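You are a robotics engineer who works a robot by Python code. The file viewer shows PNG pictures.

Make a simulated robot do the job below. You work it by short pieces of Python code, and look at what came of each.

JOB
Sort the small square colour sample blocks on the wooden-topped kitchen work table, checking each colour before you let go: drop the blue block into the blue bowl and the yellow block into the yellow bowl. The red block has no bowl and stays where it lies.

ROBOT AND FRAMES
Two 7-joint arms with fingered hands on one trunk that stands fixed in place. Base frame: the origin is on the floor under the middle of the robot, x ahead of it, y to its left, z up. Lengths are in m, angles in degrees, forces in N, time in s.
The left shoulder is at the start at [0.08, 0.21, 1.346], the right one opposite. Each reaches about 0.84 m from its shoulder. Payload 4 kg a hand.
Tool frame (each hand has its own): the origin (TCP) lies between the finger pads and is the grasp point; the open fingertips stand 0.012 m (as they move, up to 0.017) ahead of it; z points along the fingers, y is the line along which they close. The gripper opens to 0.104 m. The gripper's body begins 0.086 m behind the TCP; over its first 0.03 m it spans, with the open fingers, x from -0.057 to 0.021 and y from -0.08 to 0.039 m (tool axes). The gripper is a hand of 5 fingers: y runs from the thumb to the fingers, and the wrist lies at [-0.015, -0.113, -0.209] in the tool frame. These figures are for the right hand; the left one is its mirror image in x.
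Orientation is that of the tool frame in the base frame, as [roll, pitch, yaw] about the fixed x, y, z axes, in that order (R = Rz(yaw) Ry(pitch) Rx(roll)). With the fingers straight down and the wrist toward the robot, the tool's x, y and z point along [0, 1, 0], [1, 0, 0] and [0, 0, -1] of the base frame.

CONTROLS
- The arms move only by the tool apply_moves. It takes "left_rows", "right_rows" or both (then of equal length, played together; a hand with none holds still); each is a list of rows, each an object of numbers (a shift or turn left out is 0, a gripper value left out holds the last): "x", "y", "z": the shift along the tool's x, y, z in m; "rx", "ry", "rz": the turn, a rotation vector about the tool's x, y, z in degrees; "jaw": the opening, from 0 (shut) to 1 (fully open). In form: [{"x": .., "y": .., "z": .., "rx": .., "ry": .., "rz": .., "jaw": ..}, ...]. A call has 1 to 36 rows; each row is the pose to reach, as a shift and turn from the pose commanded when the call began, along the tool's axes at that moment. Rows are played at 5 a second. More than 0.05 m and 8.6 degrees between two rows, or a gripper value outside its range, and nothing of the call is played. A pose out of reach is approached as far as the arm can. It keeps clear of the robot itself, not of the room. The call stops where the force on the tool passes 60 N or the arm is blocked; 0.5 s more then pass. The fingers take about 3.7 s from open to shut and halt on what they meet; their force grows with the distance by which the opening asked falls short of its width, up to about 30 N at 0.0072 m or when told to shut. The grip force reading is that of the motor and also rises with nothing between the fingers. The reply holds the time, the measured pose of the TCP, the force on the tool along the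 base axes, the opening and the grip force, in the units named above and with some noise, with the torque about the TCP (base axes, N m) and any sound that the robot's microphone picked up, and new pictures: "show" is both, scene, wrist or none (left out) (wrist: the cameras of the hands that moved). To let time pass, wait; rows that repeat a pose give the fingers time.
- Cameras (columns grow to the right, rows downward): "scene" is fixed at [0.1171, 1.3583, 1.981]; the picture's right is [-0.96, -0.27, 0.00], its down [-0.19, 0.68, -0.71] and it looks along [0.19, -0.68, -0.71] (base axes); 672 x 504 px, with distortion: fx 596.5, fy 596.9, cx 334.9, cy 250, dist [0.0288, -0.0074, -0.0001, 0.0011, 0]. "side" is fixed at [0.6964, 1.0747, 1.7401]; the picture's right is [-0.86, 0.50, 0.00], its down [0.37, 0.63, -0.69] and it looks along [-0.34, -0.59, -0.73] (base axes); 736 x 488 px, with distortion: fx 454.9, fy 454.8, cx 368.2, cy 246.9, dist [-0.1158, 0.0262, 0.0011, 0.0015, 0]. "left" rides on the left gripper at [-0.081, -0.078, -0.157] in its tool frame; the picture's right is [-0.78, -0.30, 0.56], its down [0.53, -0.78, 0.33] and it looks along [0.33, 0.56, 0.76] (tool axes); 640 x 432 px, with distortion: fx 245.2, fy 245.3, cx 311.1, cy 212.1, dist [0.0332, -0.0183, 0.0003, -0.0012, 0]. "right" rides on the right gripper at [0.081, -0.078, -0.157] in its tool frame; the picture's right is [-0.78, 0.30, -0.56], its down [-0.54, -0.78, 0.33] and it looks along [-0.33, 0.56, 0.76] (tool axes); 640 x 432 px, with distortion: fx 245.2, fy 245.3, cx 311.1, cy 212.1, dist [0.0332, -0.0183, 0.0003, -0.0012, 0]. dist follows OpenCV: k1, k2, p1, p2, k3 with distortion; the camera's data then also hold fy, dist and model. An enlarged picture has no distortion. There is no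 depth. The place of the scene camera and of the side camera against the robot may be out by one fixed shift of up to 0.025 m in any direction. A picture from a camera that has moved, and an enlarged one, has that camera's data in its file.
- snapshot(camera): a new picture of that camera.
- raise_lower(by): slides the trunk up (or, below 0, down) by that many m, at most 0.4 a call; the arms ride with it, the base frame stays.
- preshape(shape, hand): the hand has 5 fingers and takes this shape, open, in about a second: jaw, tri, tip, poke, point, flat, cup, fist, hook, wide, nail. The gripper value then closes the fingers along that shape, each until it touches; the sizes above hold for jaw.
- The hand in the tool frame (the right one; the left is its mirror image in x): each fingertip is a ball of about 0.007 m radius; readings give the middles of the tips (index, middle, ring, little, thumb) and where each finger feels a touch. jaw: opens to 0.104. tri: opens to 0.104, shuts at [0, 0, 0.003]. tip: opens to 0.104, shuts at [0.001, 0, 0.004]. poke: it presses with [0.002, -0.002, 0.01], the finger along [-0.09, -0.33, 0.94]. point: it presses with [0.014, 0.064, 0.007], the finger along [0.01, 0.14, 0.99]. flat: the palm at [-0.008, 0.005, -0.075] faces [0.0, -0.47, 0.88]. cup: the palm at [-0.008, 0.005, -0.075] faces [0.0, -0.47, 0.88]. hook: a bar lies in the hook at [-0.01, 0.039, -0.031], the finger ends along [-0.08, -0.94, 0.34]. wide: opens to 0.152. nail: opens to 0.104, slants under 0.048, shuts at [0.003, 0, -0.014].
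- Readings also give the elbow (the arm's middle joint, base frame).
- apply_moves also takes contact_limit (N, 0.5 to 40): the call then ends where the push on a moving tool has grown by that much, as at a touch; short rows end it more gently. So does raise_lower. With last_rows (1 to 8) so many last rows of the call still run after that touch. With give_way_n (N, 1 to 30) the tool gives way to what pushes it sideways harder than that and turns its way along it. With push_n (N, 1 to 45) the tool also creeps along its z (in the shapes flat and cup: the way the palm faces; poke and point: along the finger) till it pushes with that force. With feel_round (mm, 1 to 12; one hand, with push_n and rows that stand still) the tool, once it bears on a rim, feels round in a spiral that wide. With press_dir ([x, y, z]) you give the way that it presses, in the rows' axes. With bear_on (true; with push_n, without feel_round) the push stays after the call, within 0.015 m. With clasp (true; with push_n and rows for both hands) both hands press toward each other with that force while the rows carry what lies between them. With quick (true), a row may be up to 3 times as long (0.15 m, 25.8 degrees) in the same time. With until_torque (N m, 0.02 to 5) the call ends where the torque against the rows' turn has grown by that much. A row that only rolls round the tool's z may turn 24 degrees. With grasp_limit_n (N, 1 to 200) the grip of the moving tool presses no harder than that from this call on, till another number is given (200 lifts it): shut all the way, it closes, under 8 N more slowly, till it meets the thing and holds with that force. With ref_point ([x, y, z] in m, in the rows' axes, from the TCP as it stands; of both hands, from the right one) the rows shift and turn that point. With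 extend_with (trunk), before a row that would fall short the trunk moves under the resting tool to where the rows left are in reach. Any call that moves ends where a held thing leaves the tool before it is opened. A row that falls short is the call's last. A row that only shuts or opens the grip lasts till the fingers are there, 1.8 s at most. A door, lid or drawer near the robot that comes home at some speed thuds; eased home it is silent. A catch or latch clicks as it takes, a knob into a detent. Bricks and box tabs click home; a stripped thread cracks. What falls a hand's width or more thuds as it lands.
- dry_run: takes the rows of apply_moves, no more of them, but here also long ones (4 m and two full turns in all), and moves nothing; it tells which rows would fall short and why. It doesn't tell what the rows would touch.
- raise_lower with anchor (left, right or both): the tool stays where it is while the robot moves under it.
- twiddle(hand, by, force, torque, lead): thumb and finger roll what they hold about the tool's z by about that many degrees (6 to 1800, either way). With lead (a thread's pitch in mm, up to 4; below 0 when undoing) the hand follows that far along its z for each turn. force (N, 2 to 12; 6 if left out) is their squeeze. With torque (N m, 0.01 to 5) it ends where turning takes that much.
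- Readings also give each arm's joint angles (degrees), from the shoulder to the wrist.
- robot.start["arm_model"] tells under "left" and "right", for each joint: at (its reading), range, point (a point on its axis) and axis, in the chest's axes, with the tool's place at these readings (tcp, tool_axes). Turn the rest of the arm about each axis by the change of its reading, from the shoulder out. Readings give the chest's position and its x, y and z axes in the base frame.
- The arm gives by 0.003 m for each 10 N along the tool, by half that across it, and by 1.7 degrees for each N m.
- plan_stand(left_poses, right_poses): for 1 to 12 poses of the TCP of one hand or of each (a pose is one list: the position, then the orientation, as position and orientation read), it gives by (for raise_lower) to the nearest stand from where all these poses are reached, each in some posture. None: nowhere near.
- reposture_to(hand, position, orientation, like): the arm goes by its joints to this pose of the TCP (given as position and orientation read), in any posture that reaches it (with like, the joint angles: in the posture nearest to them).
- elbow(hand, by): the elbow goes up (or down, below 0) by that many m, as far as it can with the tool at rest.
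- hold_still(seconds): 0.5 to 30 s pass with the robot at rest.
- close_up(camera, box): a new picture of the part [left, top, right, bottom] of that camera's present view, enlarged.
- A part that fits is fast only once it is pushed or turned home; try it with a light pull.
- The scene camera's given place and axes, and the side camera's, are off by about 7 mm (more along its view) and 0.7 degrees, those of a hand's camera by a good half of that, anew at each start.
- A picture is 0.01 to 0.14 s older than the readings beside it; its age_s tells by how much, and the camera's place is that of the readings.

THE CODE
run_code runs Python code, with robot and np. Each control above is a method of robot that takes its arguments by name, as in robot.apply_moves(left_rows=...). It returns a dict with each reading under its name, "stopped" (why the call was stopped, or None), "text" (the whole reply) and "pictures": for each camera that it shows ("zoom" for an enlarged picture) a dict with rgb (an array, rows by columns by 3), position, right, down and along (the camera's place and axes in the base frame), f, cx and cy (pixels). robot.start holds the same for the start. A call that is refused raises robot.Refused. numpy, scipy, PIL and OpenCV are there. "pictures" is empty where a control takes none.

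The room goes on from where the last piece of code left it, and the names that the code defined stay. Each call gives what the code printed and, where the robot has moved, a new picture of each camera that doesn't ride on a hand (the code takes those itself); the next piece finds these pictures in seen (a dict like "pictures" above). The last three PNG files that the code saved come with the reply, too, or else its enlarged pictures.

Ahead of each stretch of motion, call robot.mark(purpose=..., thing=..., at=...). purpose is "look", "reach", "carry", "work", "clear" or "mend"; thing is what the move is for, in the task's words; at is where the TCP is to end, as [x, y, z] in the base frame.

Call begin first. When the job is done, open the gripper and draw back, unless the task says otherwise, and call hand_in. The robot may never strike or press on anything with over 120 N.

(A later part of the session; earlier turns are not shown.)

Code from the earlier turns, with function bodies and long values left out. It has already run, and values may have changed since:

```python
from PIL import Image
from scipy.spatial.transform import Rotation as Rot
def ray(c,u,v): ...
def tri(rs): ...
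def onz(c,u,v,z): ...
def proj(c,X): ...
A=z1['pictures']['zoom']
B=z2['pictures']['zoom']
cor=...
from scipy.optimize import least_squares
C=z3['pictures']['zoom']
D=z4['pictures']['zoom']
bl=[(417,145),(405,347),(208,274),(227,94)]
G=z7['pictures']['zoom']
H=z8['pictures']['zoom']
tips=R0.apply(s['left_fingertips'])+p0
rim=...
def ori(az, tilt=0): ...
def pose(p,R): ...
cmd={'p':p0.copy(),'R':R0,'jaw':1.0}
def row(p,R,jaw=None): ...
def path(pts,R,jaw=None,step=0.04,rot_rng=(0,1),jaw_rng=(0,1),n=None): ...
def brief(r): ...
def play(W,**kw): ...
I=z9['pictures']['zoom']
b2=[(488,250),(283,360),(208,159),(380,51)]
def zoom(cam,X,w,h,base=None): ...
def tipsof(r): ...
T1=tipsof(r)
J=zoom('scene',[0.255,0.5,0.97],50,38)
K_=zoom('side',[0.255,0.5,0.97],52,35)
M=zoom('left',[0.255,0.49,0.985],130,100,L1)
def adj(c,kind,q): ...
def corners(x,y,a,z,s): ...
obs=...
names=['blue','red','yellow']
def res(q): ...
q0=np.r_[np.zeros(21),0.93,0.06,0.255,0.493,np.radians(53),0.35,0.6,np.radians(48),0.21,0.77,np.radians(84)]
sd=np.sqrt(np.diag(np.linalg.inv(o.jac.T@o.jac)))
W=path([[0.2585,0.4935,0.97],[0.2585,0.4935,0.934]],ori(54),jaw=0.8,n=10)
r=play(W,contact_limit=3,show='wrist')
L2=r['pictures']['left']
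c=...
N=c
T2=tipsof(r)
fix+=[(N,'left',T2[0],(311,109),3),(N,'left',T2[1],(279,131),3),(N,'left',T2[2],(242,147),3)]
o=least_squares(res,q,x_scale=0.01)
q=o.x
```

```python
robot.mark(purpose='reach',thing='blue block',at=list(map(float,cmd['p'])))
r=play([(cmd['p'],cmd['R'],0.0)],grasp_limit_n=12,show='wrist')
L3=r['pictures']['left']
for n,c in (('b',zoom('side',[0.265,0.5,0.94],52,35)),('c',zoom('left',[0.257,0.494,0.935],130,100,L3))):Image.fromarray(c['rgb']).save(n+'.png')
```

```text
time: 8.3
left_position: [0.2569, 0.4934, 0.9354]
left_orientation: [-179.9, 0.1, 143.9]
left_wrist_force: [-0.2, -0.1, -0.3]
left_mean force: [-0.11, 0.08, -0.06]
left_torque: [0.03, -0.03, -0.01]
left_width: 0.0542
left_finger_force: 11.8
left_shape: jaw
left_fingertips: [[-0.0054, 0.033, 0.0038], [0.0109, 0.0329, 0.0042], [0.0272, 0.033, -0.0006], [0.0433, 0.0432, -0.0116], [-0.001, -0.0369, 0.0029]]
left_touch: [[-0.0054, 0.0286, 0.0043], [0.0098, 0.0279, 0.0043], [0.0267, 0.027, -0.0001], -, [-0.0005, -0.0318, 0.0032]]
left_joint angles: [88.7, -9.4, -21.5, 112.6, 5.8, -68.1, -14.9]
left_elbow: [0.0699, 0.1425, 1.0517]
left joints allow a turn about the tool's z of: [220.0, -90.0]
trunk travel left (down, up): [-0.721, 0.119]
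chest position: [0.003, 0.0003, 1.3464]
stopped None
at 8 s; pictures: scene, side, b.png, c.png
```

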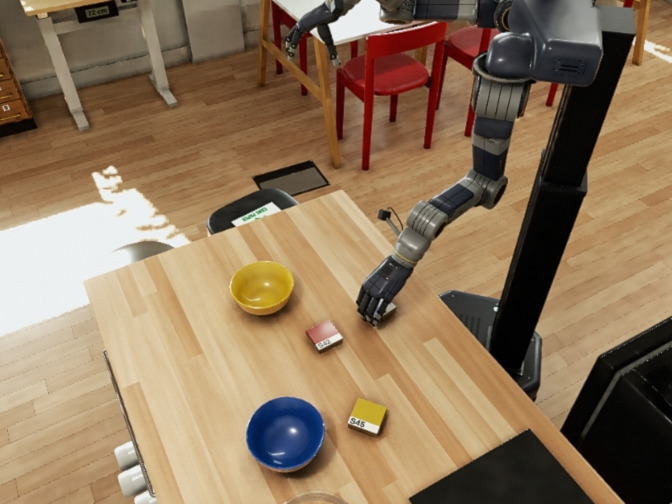

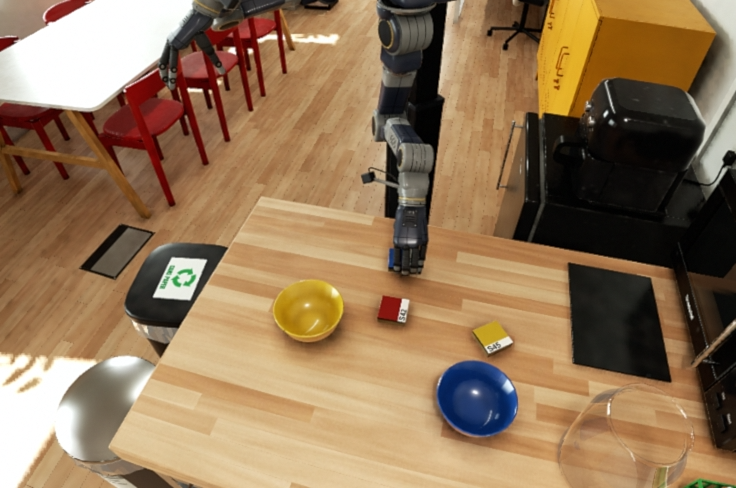

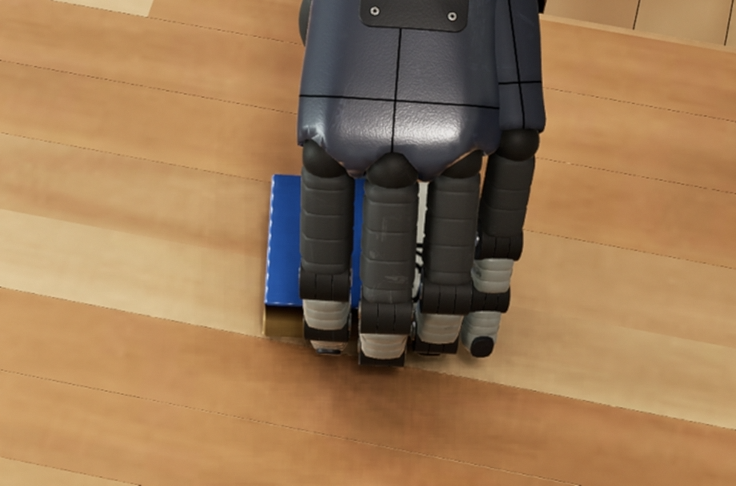

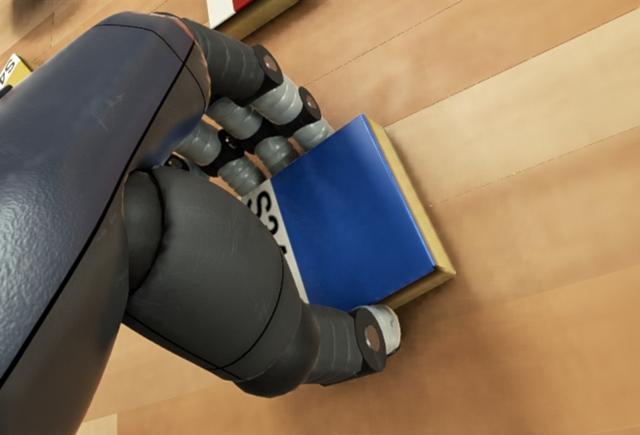

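```python
Rb=ori(67,9);off=ori(67).apply([-0.005,-0.003,0])
pb=np.array([0.343,0.864,0])+off
W=path([[0.2585,0.4935,1.04],[0.30,0.68,1.065],[pb[0],pb[1],1.06],[pb[0],pb[1],1.012]],Rb,step=0.04,rot_rng=(0.1,0.9))
print(len(W),pb,robot.dry_run(left_rows=[row(*w) for w in W]+[row([pb[0],pb[1],0.966],Rb)])['text'])
```

```text
18 [ 0.3464  0.8593 -0.    ] every row is in reach
left fingertips at the last pose, as now bent (base frame): [[0.364, 0.887, 0.968], [0.348, 0.893, 0.968], [0.333, 0.899, 0.972], [0.321, 0.912, 0.985], [0.332, 0.825, 0.958]]
at 8 s; pictures: scene, side
```

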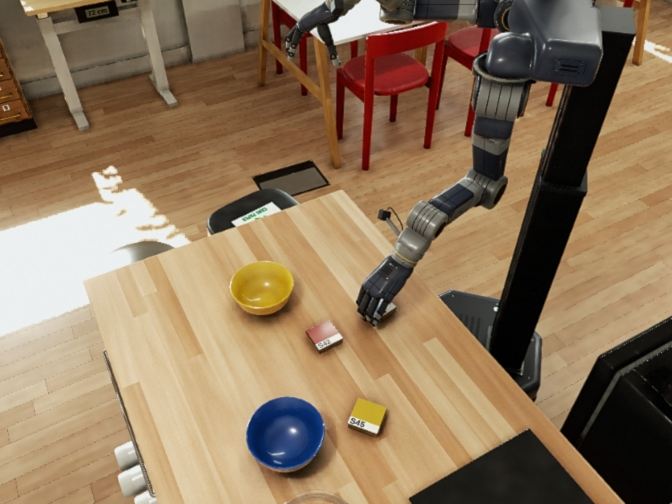

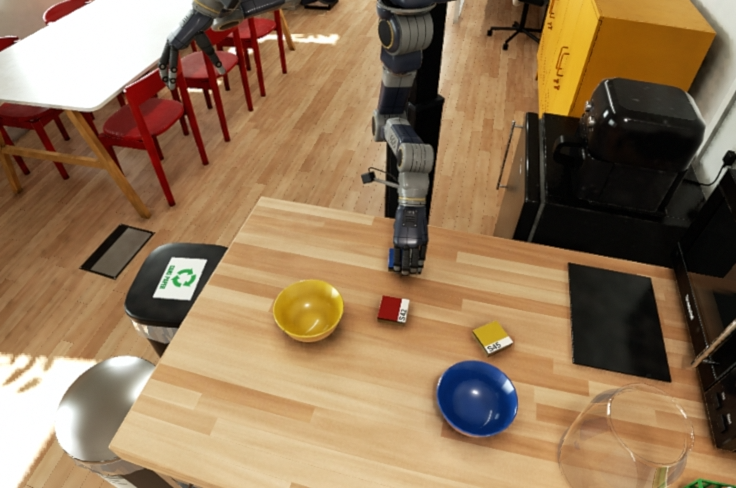

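```python
robot.mark(purpose='carry',thing='blue block',at=[float(pb[0]),float(pb[1]),0.966])
r=play(W,show='wrist')
L4=r['pictures']['left']
for n,c in (('a',zoom('scene',[0.35,0.866,1.0],90,68)),('b',zoom('side',[0.35,0.866,1.0],90,60)),('c',L4)):Image.fromarray(c['rgb']).save(n+'.png')
```

```text
time: 12.4
left_position: [0.3457, 0.8598, 1.0119]
left_orientation: [171.1, 0.0, 156.6]
left_wrist_force: [0.7, -0.8, 0.4]
left_torque: [0.01, -0.01, 0.0]
left_width: 0.0544
left_finger_force: 12.1
left_shape: jaw
left_fingertips: [[-0.0068, 0.0321, 0.0044], [0.0109, 0.0329, 0.0042], [0.0272, 0.033, -0.0006], [0.0433, 0.0432, -0.0116], [0.0002, -0.038, 0.0027]]
left_touch: [[-0.0056, 0.0275, 0.0042], [0.0112, 0.026, 0.0035], [0.0267, 0.0269, 0.0012], -, [0.0001, -0.0321, 0.0028]]
left_joint angles: [73.8, 62.0, -16.3, 28.1, 13.9, -43.1, 0.8]
left_elbow: [0.1472, 0.4584, 1.1871]
left joints allow a turn about the tool's z of: [30.0, -40.0]
trunk travel left (down, up): [-0.721, 0.119]
chest position: [0.003, 0.0024, 1.3455]
stopped None
at 12 s; pictures: scene, side, a.png, b.png, c.png
```

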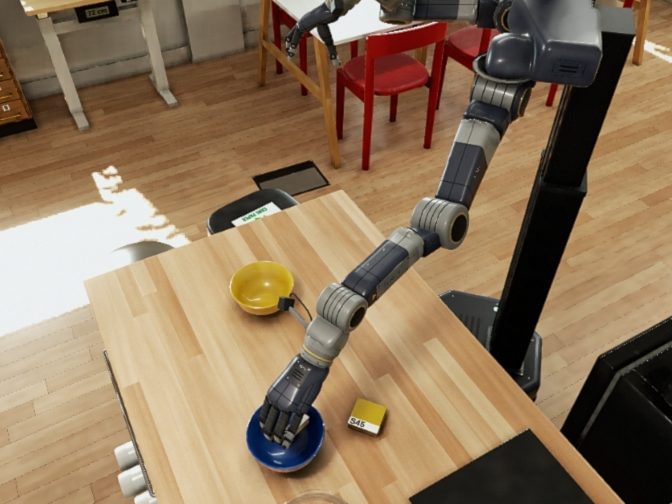

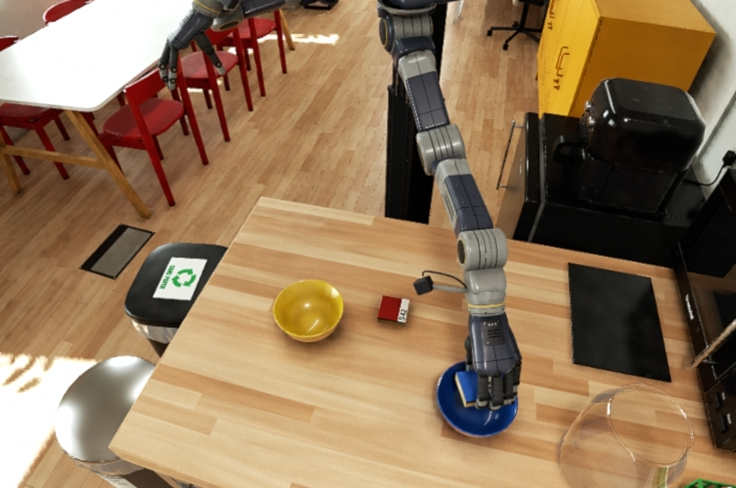

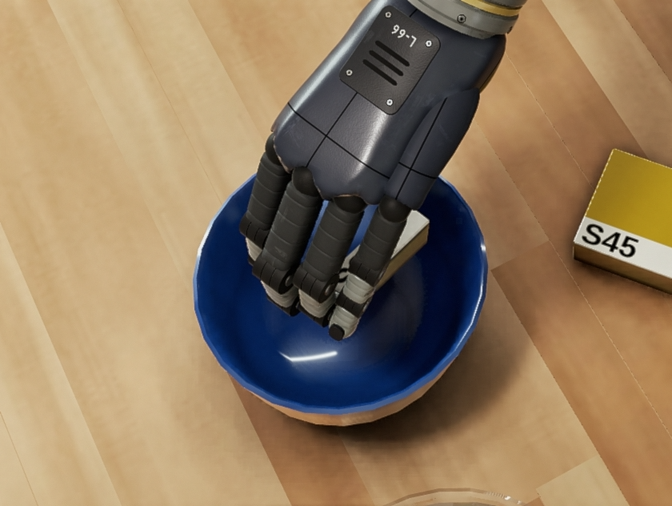

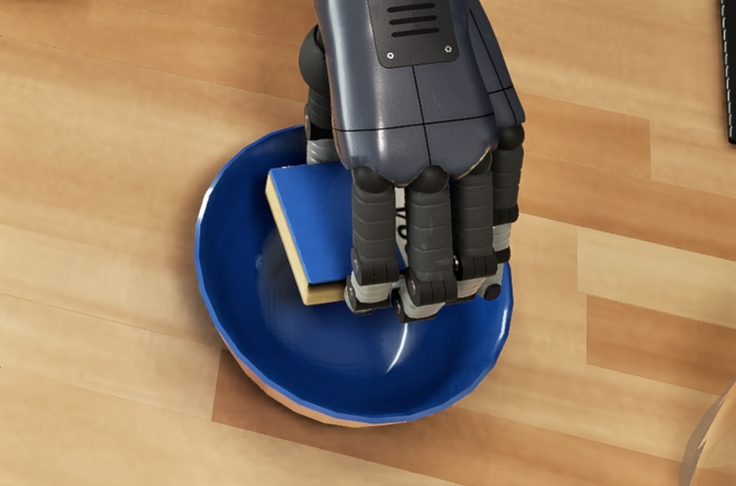

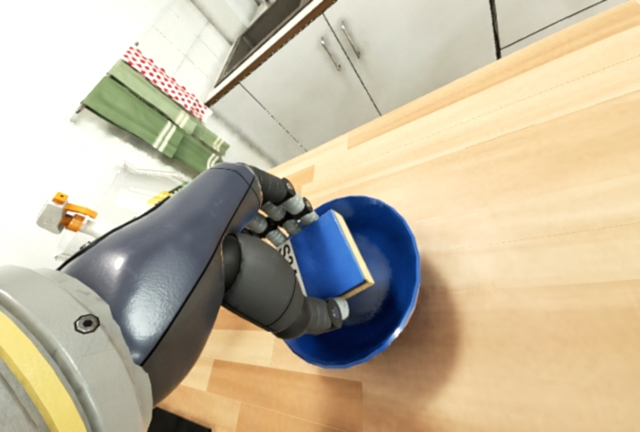

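```python
La=adj(L4,'left',q);pp=np.array([onz(La,*p,0.984)[:2] for p in [(355,196),(400,214),(421,262),(408,322),(370,359),(325,367),(292,349)]])
oo=least_squares(lambda w:np.linalg.norm(pp-w[:2],axis=1)-w[2],[0.34,0.86,0.07]);print(oo.x)
assert np.linalg.norm(oo.x[:2]-[0.343,0.864])<0.005
r=play(path([[pb[0],pb[1],0.968]],Rb,n=8),contact_limit=2.5)
if r['stopped'] is None:
    robot.mark(purpose='clear',thing='blue block',at=list(map(float,cmd['p'])))
    r=play([(cmd['p'],cmd['R'],0.70)],show='wrist')
L5=robot.snapshot(camera='left')['pictures']['left']
for n,c in (('a',zoom('scene',[0.35,0.866,0.98],90,68)),('b',zoom('side',[0.35,0.866,0.98],90,60)),('c',L5)):Image.fromarray(c['rgb']).save(n+'.png')
```

```text
[0.343  0.862  0.0701]
time: 15.6
left_position: [0.3446, 0.8582, 0.9688]
left_orientation: [171.0, 0.0, 156.6]
left_wrist_force: [-0.7, 0.6, -0.4]
left_torque: [0.02, 0.03, 0.0]
left_width: 0.0535
left_finger_force: 11.5
left_shape: jaw
left_fingertips: [[-0.0052, 0.0326, 0.004], [0.0111, 0.0315, 0.0044], [0.0267, 0.0322, 0.0006], [0.0433, 0.0432, -0.0116], [-0.0008, -0.0385, 0.0023]]
left_touch: [[-0.0048, 0.0282, 0.0038], [0.0115, 0.0268, 0.0038], [0.026, 0.0272, -0.0001], -, [0.0005, -0.0318, 0.0027]]
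left_joint angles: [72.6, 61.6, -15.6, 20.3, 14.5, -35.2, -0.8]
left_elbow: [0.1527, 0.4557, 1.1857]
left joints allow a turn about the tool's z of: [10.0, -30.0]
trunk travel left (down, up): [-0.721, 0.119]
chest position: [0.003, 0.0024, 1.3455]
stopped None
time: 16.8
left_position: [0.3448, 0.8582, 0.9689]
left_orientation: [171.1, 0.0, 156.7]
left_wrist_force: [0.5, 0.5, 0.5]
left_mean force: [0.03, 0.13, 0.12]
left_torque: [-0.02, 0.03, -0.05]
left_width: 0.0733
left_finger_force: 0.1
left_shape: jaw
left_fingertips: [[-0.0061, 0.0427, 0.0043], [0.0111, 0.0423, 0.0042], [0.0262, 0.0432, -0.0001], [0.043, 0.0461, -0.0145], [-0.0002, -0.0448, 0.0034]]
left_touch: [-, -, -, -, [-0.001, -0.0572, -0.0169]]
left_joint angles: [72.6, 61.7, -15.6, 20.3, 14.5, -35.2, -0.8]
left_elbow: [0.1499, 0.4572, 1.1882]
left joints allow a turn about the tool's z of: [10.0, -30.0]
trunk travel left (down, up): [-0.721, 0.119]
chest position: [0.003, 0.0024, 1.3455]
stopped None
at 17 s; pictures: scene, side, a.png, b.png, c.png
```

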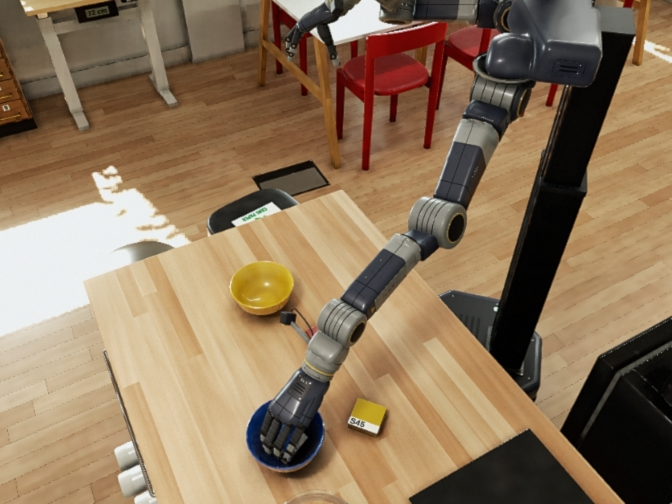

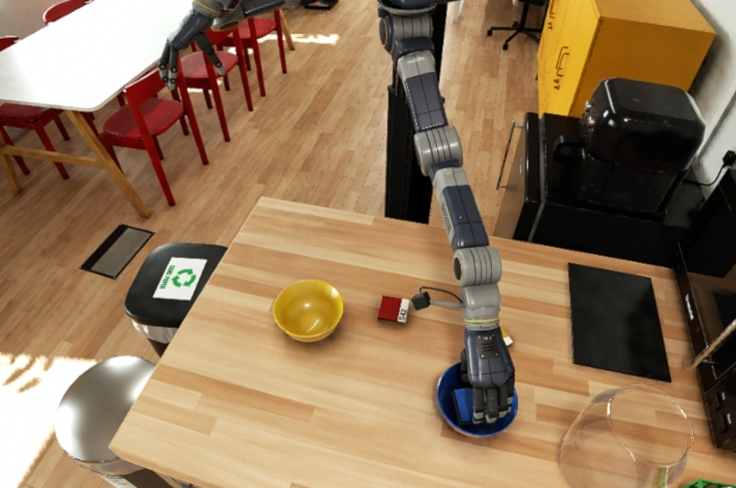

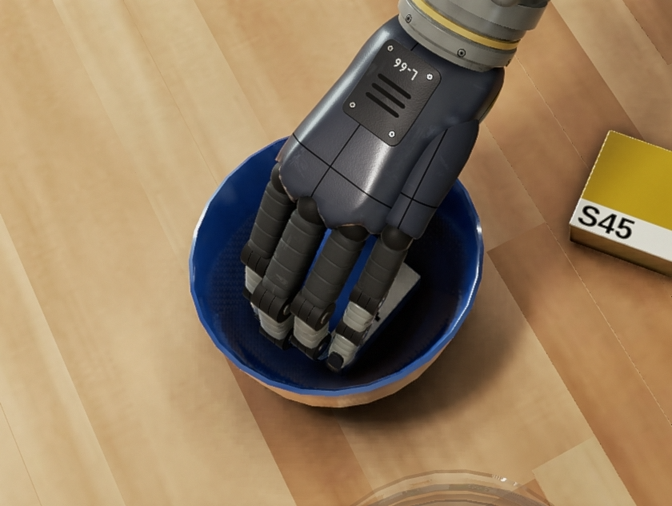

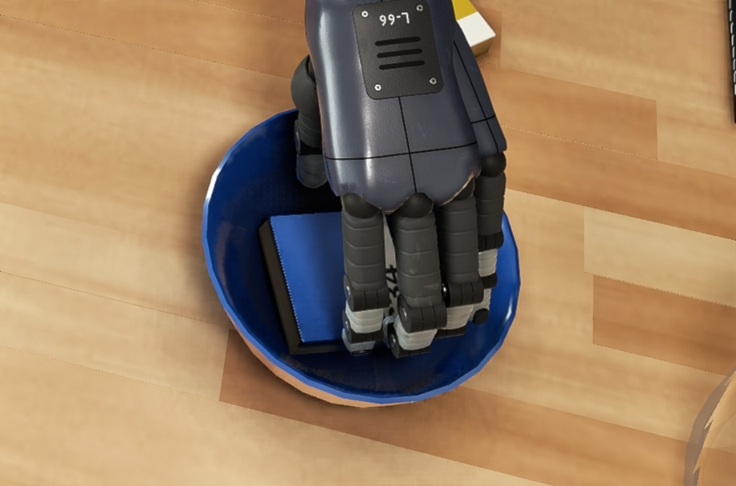

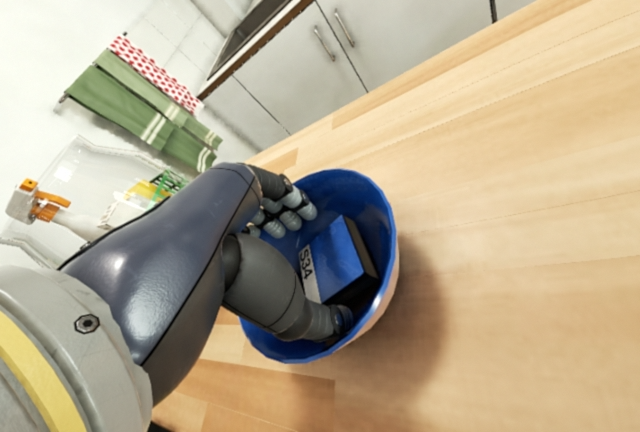

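```python
py=[0.2135,0.7685]
W=path([[pb[0]+0.002,pb[1]+0.004,1.01],[pb[0],pb[1],1.05],[py[0],py[1],1.05],[py[0],py[1],0.975]],ori(84.3),jaw=0.8,step=0.035,rot_rng=(0.15,0.85),jaw_rng=(0.2,0.7))
d=robot.dry_run(left_rows=[row(*w) for w in W])['text'];print(len(W),d)
assert 'every row' in d
robot.mark(purpose='reach',thing='yellow block',at=[py[0],py[1],0.934])
r=play(W,show='wrist')
L6=r['pictures']['left'];O=zoom('left',[0.212,0.766,0.939],90,70,L6)
print(proj(adj(O,'left',q),corners(*q[29:32],q[21],q[22])))
Image.fromarray(O['rgb']).save('c.png')
```

```text
12 every row is in reach
left fingertips at the last pose, as now bent (base frame): [[0.222, 0.81, 0.971], [0.206, 0.811, 0.971], [0.19, 0.813, 0.975], [0.174, 0.817, 0.989], [0.209, 0.724, 0.972]]
time: 19.6
left_position: [0.2124, 0.7666, 0.9758]
left_orientation: [180.0, 0.2, 174.5]
left_wrist_force: [1.0, 0.2, -0.8]
left_torque: [0.04, -0.04, -0.01]
left_width: 0.0848
left_finger_force: 0.2
left_shape: jaw
left_fingertips: [[-0.0053, 0.0481, 0.0044], [0.011, 0.0489, 0.0047], [0.0279, 0.0489, 0.0005], [0.0415, 0.0481, -0.0148], [0.0007, -0.0504, 0.0036]]
left_joint angles: [87.7, 38.8, -18.9, 65.8, 2.9, -66.7, 15.3]
left_elbow: [0.0829, 0.3832, 1.1025]
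left joints allow a turn about the tool's z of: [80.0, -80.0]
trunk travel left (down, up): [-0.721, 0.119]
chest position: [0.0025, 0.0019, 1.346]
stopped None
[[478.4516 278.2106]
 [284.585  374.4071]
 [224.2177 182.7389]
 [383.1983  83.9825]]
at 20 s; pictures: scene, side, c.png
```

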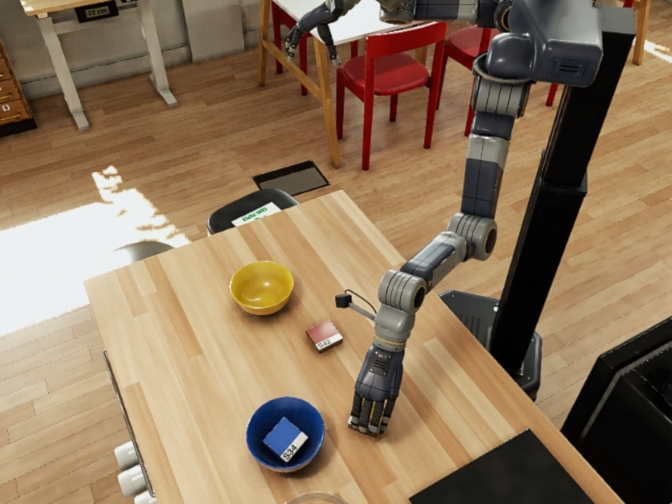

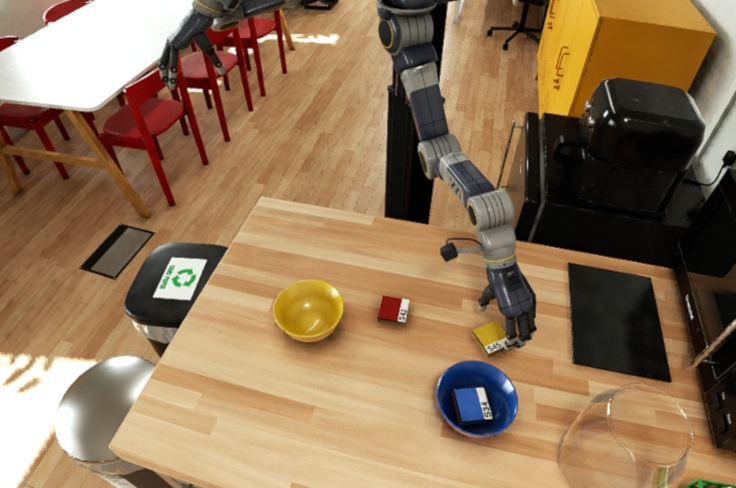

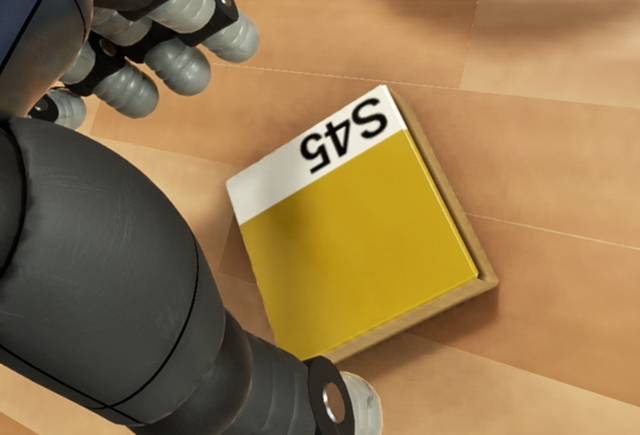

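```python
r=play(path([[py[0],py[1],0.934]],ori(84.3),n=7),contact_limit=3)
if r['stopped'] is None:
    r=play([(cmd['p'],cmd['R'],0.0)],grasp_limit_n=12)
L7=robot.snapshot(camera='left')['pictures']['left']
Image.fromarray(zoom('left',[0.212,0.766,0.935],130,100,L7)['rgb']).save('c.png')
Ry=ori(42,3);pyb=np.array([0.5135,0.538,0])+ori(42).apply([-0.005,0.001,0])+[0.001,0.001,0]
W=path([[py[0],py[1],1.04],[0.36,0.65,1.06],[pyb[0],pyb[1],1.055],[pyb[0],pyb[1],1.008]],Ry,step=0.04,rot_rng=(0.12,0.9))
print(len(W),pyb,robot.dry_run(left_rows=[row(*w) for w in W]+[row([pyb[0],pyb[1],0.968],Ry)])['text'])
```

```text
time: 21.8
left_position: [0.2109, 0.7661, 0.9345]
left_orientation: [-179.9, 0.1, 174.5]
left_wrist_force: [0.3, -0.6, 0.3]
left_torque: [0.02, -0.03, 0.0]
left_width: 0.0848
left_finger_force: 0.1
left_shape: jaw
left_fingertips: [[-0.0053, 0.0481, 0.0044], [0.011, 0.0489, 0.0047], [0.0279, 0.0489, 0.0005], [0.0415, 0.0481, -0.0148], [0.0007, -0.0504, 0.0036]]
left_joint angles: [87.0, 36.8, -18.7, 60.8, 1.8, -59.9, 15.8]
left_elbow: [0.0831, 0.3748, 1.0961]
left joints allow a turn about the tool's z of: [80.0, -80.0]
trunk travel left (down, up): [-0.721, 0.119]
chest position: [0.0025, 0.002, 1.346]
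stopped None
time: 23.8
left_position: [0.211, 0.766, 0.9345]
left_orientation: [-179.9, 0.1, 174.5]
left_wrist_force: [-0.6, -0.1, 0.4]
left_mean force: [-0.22, -0.02, 0.23]
left_torque: [0.0, -0.01, -0.01]
left_width: 0.0531
left_finger_force: 12.0
left_shape: jaw
left_fingertips: [[-0.0055, 0.0322, 0.0036], [0.0114, 0.0313, 0.0042], [0.0276, 0.0316, 0.0001], [0.0422, 0.0292, -0.012], [-0.0013, -0.0383, 0.0032]]
left_touch: [[-0.0059, 0.0278, 0.0041], [0.0103, 0.0269, 0.0043], [0.0264, 0.0262, 0.0004], -, [0.0005, -0.0326, 0.0029]]
left_joint angles: [87.0, 36.8, -18.7, 60.8, 1.8, -59.9, 15.8]
left_elbow: [0.0803, 0.3764, 1.0932]
left joints allow a turn about the tool's z of: [80.0, -80.0]
trunk travel left (down, up): [-0.721, 0.119]
chest position: [0.0025, 0.002, 1.346]
stopped None
19 [0.5186 0.536  0.    ] every row is in reach
left fingertips at the last pose, as now bent (base frame): [[0.545, 0.552, 0.966], [0.534, 0.565, 0.966], [0.522, 0.577, 0.97], [0.51, 0.585, 0.982], [0.49, 0.509, 0.963]]
at 24 s; pictures: scene, side, c.png
```

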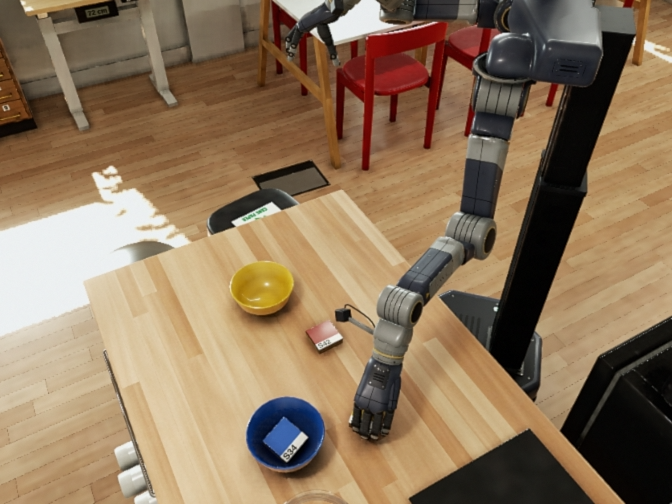

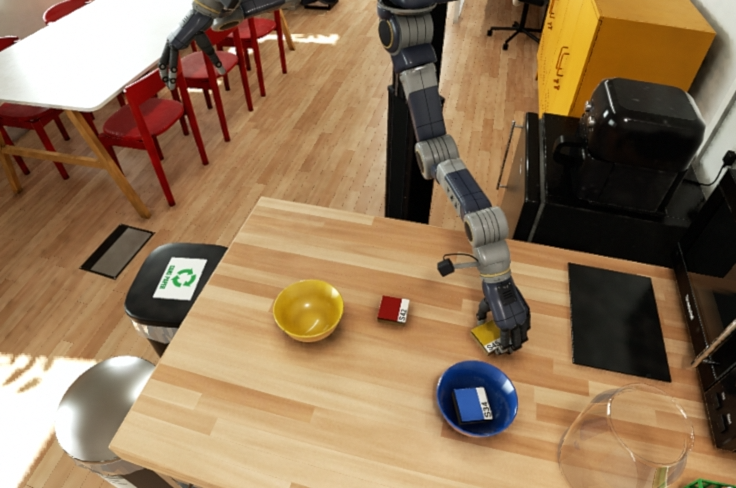

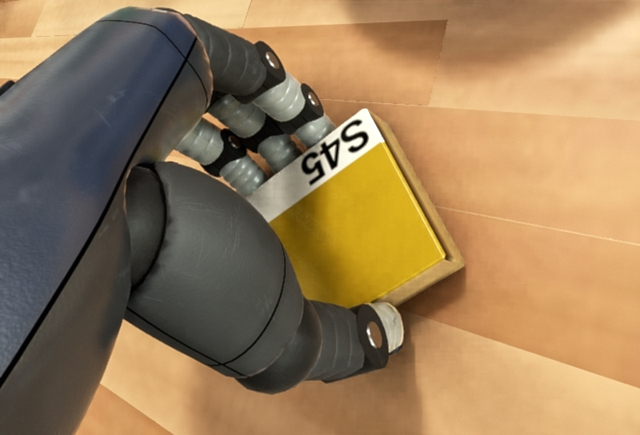

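```python
robot.mark(purpose='carry',thing='yellow block',at=[float(pyb[0]),float(pyb[1]),0.969])
r=play(W,show='wrist')
L8=r['pictures']['left']
for n,c in (('b',zoom('side',[0.52,0.535,1.0],80,54)),('c',L8)):Image.fromarray(c['rgb']).save(n+'.png')
```

```text
time: 28.1
left_position: [0.5175, 0.5336, 1.0097]
left_orientation: [177.1, 0.2, 132.3]
left_wrist_force: [0.5, -0.1, 0.6]
left_torque: [0.02, 0.0, -0.01]
left_width: 0.0523
left_finger_force: 12.2
left_shape: jaw
left_fingertips: [[-0.0068, 0.0321, 0.0041], [0.0108, 0.0307, 0.0042], [0.0282, 0.03, 0.0001], [0.0415, 0.0271, -0.0117], [-0.0002, -0.038, 0.003]]
left_touch: [[-0.007, 0.0273, 0.0044], [0.0113, 0.0268, 0.0041], [0.0273, 0.0264, 0.0034], -, [-0.0004, -0.033, 0.003]]
left_joint angles: [58.7, 36.5, -33.3, 79.4, 8.1, -71.7, 18.5]
left_elbow: [0.1556, 0.3573, 1.093]
left joints allow a turn about the tool's z of: [110.0, -110.0]
trunk travel left (down, up): [-0.721, 0.119]
chest position: [0.0026, 0.0015, 1.3463]
stopped None
at 28 s; pictures: scene, side, b.png, c.png
```

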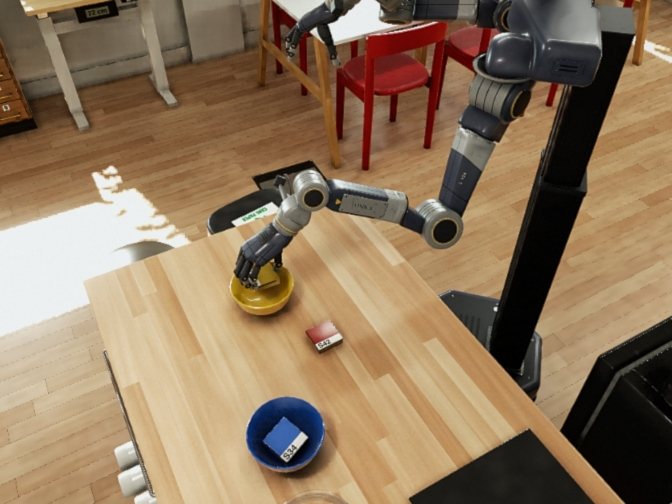

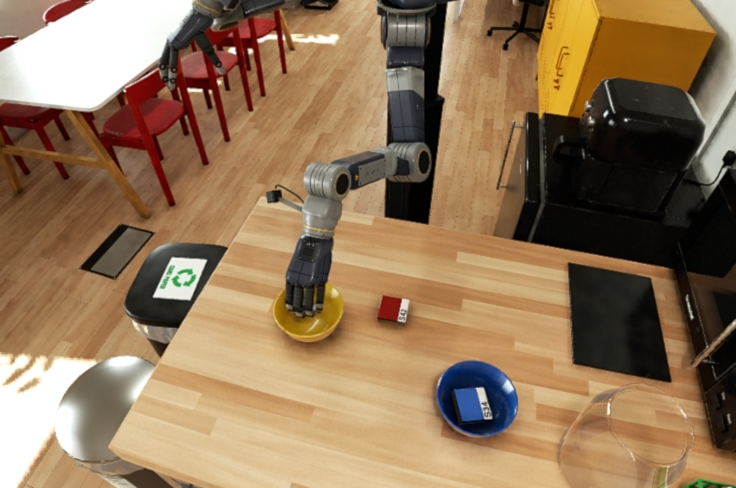

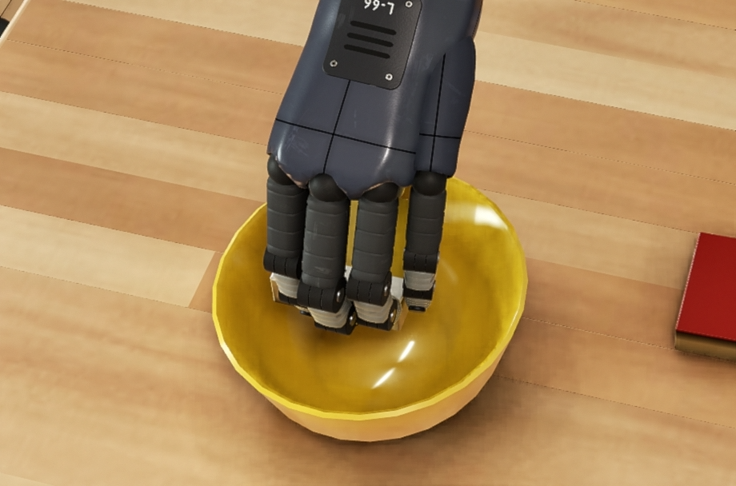

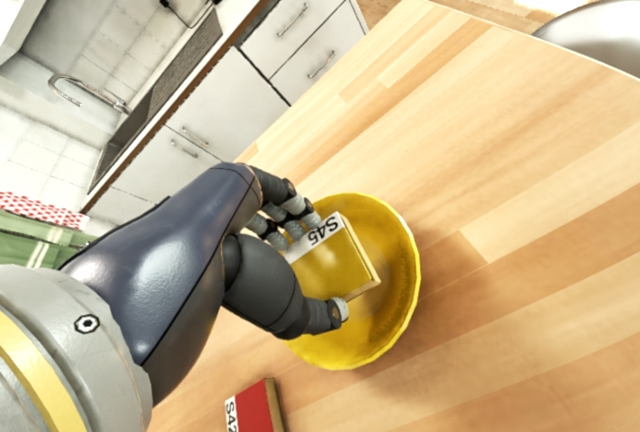

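```python
La=adj(L8,'left',q);pp=np.array([onz(La,*p,0.983)[:2] for p in [(352,193),(398,213),(421,265),(409,323),(372,361),(330,370),(295,354)]])
oo=least_squares(lambda w:np.linalg.norm(pp-w[:2],axis=1)-w[2],[0.51,0.54,0.07]);print(oo.x)
assert np.linalg.norm(oo.x[:2]-[0.5135,0.538])<0.005
r=play(path([[pyb[0],pyb[1]+0.001,0.968]],Ry,n=8),contact_limit=2.5)
if r['stopped'] is None:
    robot.mark(purpose='clear',thing='yellow block',at=list(map(float,cmd['p'])))
    r=play([(cmd['p'],cmd['R'],0.68)])
L9=robot.snapshot(camera='left')['pictures']['left']
Image.fromarray(L9['rgb']).save('c.png')
```

```text
[0.5139 0.5371 0.071 ]
time: 30.3
left_position: [0.5179, 0.5358, 0.9684]
left_orientation: [177.1, 0.2, 132.3]
left_wrist_force: [0.1, 0.9, -0.8]
left_torque: [0.02, -0.01, -0.02]
left_width: 0.0527
left_finger_force: 12.3
left_shape: jaw
left_fingertips: [[-0.0057, 0.0325, 0.0042], [0.0108, 0.0307, 0.0042], [0.0271, 0.03, -0.0002], [0.0415, 0.0271, -0.0117], [-0.0002, -0.038, 0.003]]
left_touch: [[-0.0056, 0.027, 0.0041], [0.0108, 0.0258, 0.0042], [0.0272, 0.0256, 0.0028], -, [0.0006, -0.0328, 0.0031]]
left_joint angles: [58.5, 33.3, -33.4, 75.2, 6.5, -64.9, 18.2]
left_elbow: [0.1486, 0.3448, 1.0864]
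left joints allow a turn about the tool's z of: [100.0, -110.0]
trunk travel left (down, up): [-0.721, 0.119]
chest position: [0.0026, 0.0015, 1.3463]
stopped None
time: 32.1
left_position: [0.5174, 0.5353, 0.9681]
left_orientation: [177.1, 0.2, 132.3]
left_wrist_force: [0.4, 0.6, -0.6]
left_mean force: [0.04, 0.24, 0.08]
left_torque: [-0.01, -0.01, 0.01]
left_width: 0.0721
left_finger_force: 0.0
left_shape: jaw
left_fingertips: [[-0.0068, 0.0415, 0.0052], [0.0108, 0.0421, 0.0041], [0.0273, 0.0431, -0.0003], [0.0432, 0.0437, -0.0132], [0.0001, -0.0433, 0.0032]]
left_joint angles: [58.5, 33.4, -33.4, 75.0, 6.5, -64.9, 18.2]
left_elbow: [0.1494, 0.347, 1.0841]
left joints allow a turn about the tool's z of: [100.0, -100.0]
trunk travel left (down, up): [-0.721, 0.119]
chest position: [0.0025, 0.0014, 1.3463]
stopped None
at 32 s; pictures: scene, side, c.png
```

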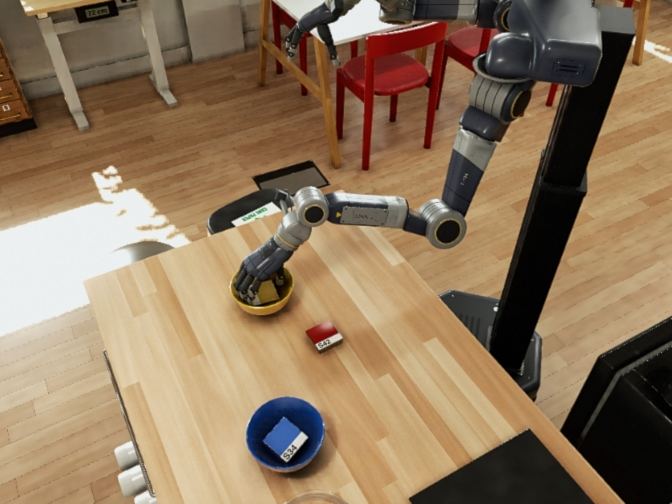

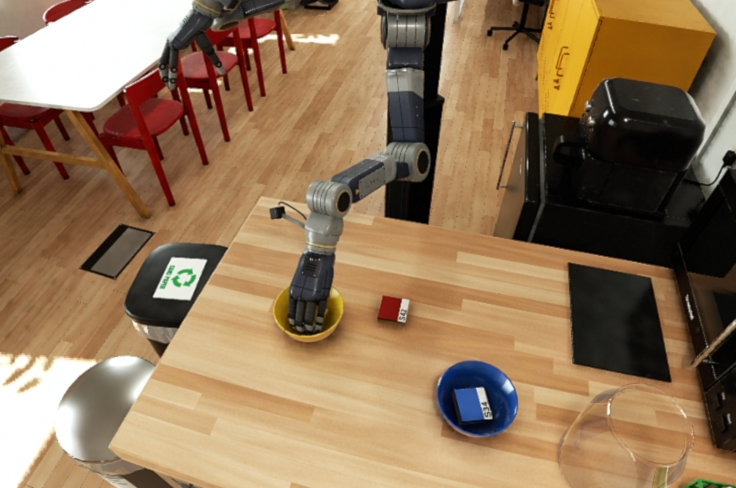

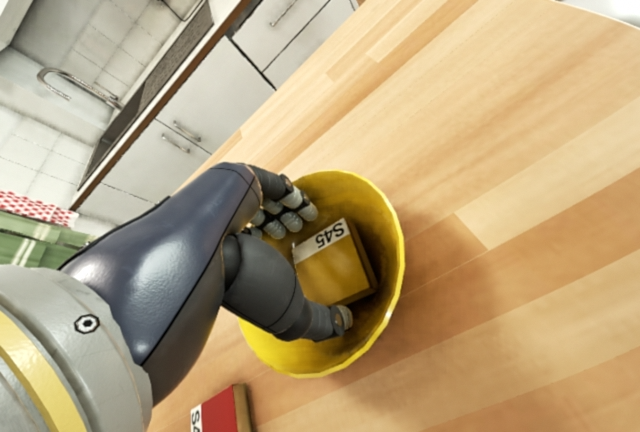

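```python
end=[0.45,0.49,1.16]
W=path([[pyb[0],pyb[1]+0.001,1.02],[pyb[0],pyb[1],1.08],end],Ry,jaw=1.0,jaw_rng=(0.25,1))
d=robot.dry_run(left_rows=[row(*w) for w in W])['text'];assert 'every row' in d
robot.mark(purpose='clear',thing='yellow block',at=end)
r=play(W)
Image.fromarray(robot.close_up(camera='side',box=[260,260,540,450])['pictures']['zoom']['rgb']).save('b.png')
Image.fromarray(robot.close_up(camera='scene',box=[200,240,400,490])['pictures']['zoom']['rgb']).save('a.png')
```

```text
time: 34.4
left_position: [0.4485, 0.4898, 1.1606]
left_orientation: [177.1, 0.2, 132.2]
left_wrist_force: [-0.4, -0.5, -0.1]
left_torque: [-0.01, -0.03, 0.03]
left_width: 0.1015
left_finger_force: 0.2
left_shape: jaw
left_fingertips: [[-0.0064, 0.0585, 0.0033], [0.011, 0.0579, 0.0036], [0.0275, 0.0596, 0.0], [0.0424, 0.0575, -0.0187], [-0.0001, -0.0595, 0.0022]]
left_joint angles: [60.4, 44.8, -28.5, 104.7, 13.7, -104.1, 18.7]
left_elbow: [0.17, 0.3871, 1.1187]
left joints allow a turn about the tool's z of: [160.0, -30.0]
trunk travel left (down, up): [-0.721, 0.119]
chest position: [0.0024, 0.0014, 1.346]
stopped None
at 34 s; pictures: scene, side, b.png, a.png
```

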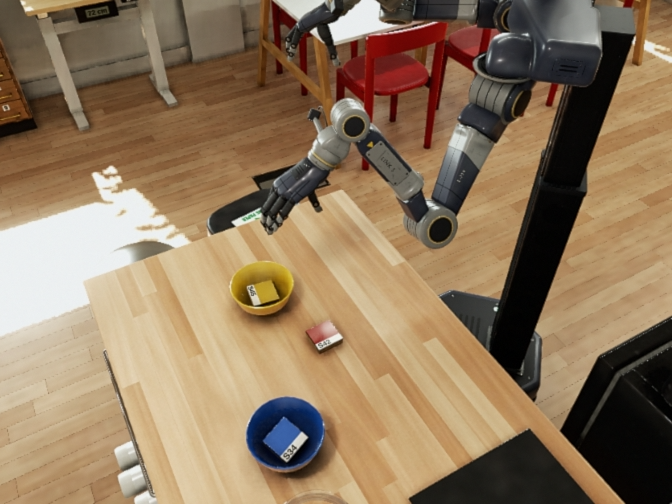

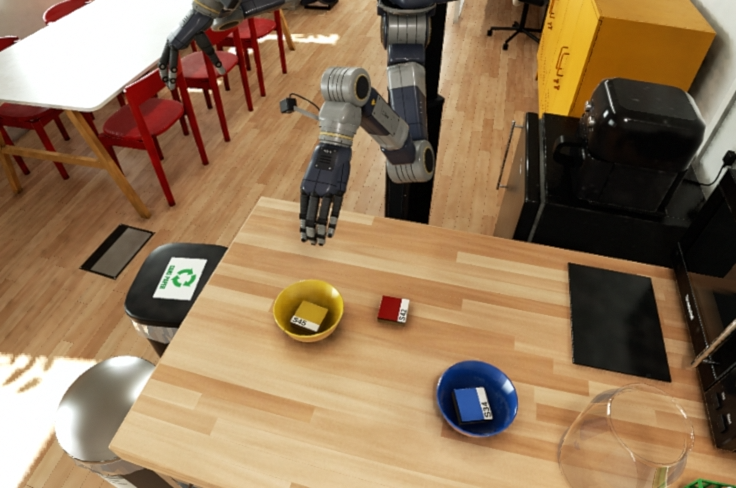

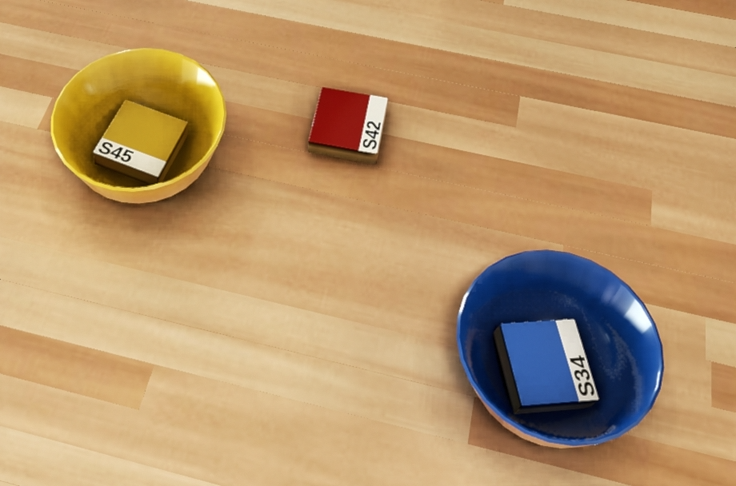

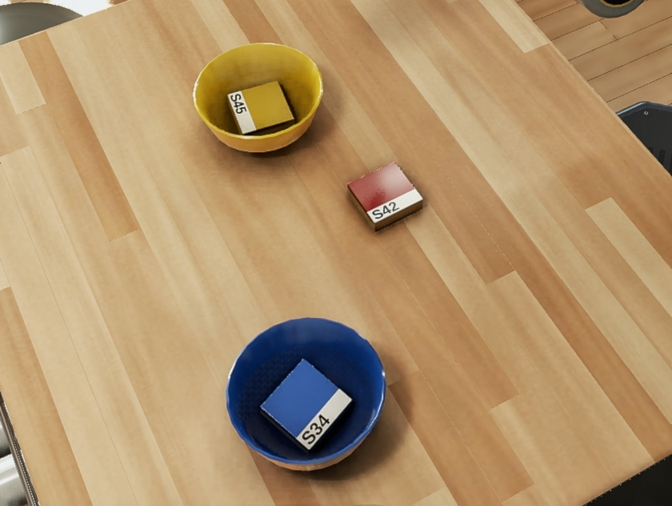

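Request:
hand_in()

```text
Handed in.
```

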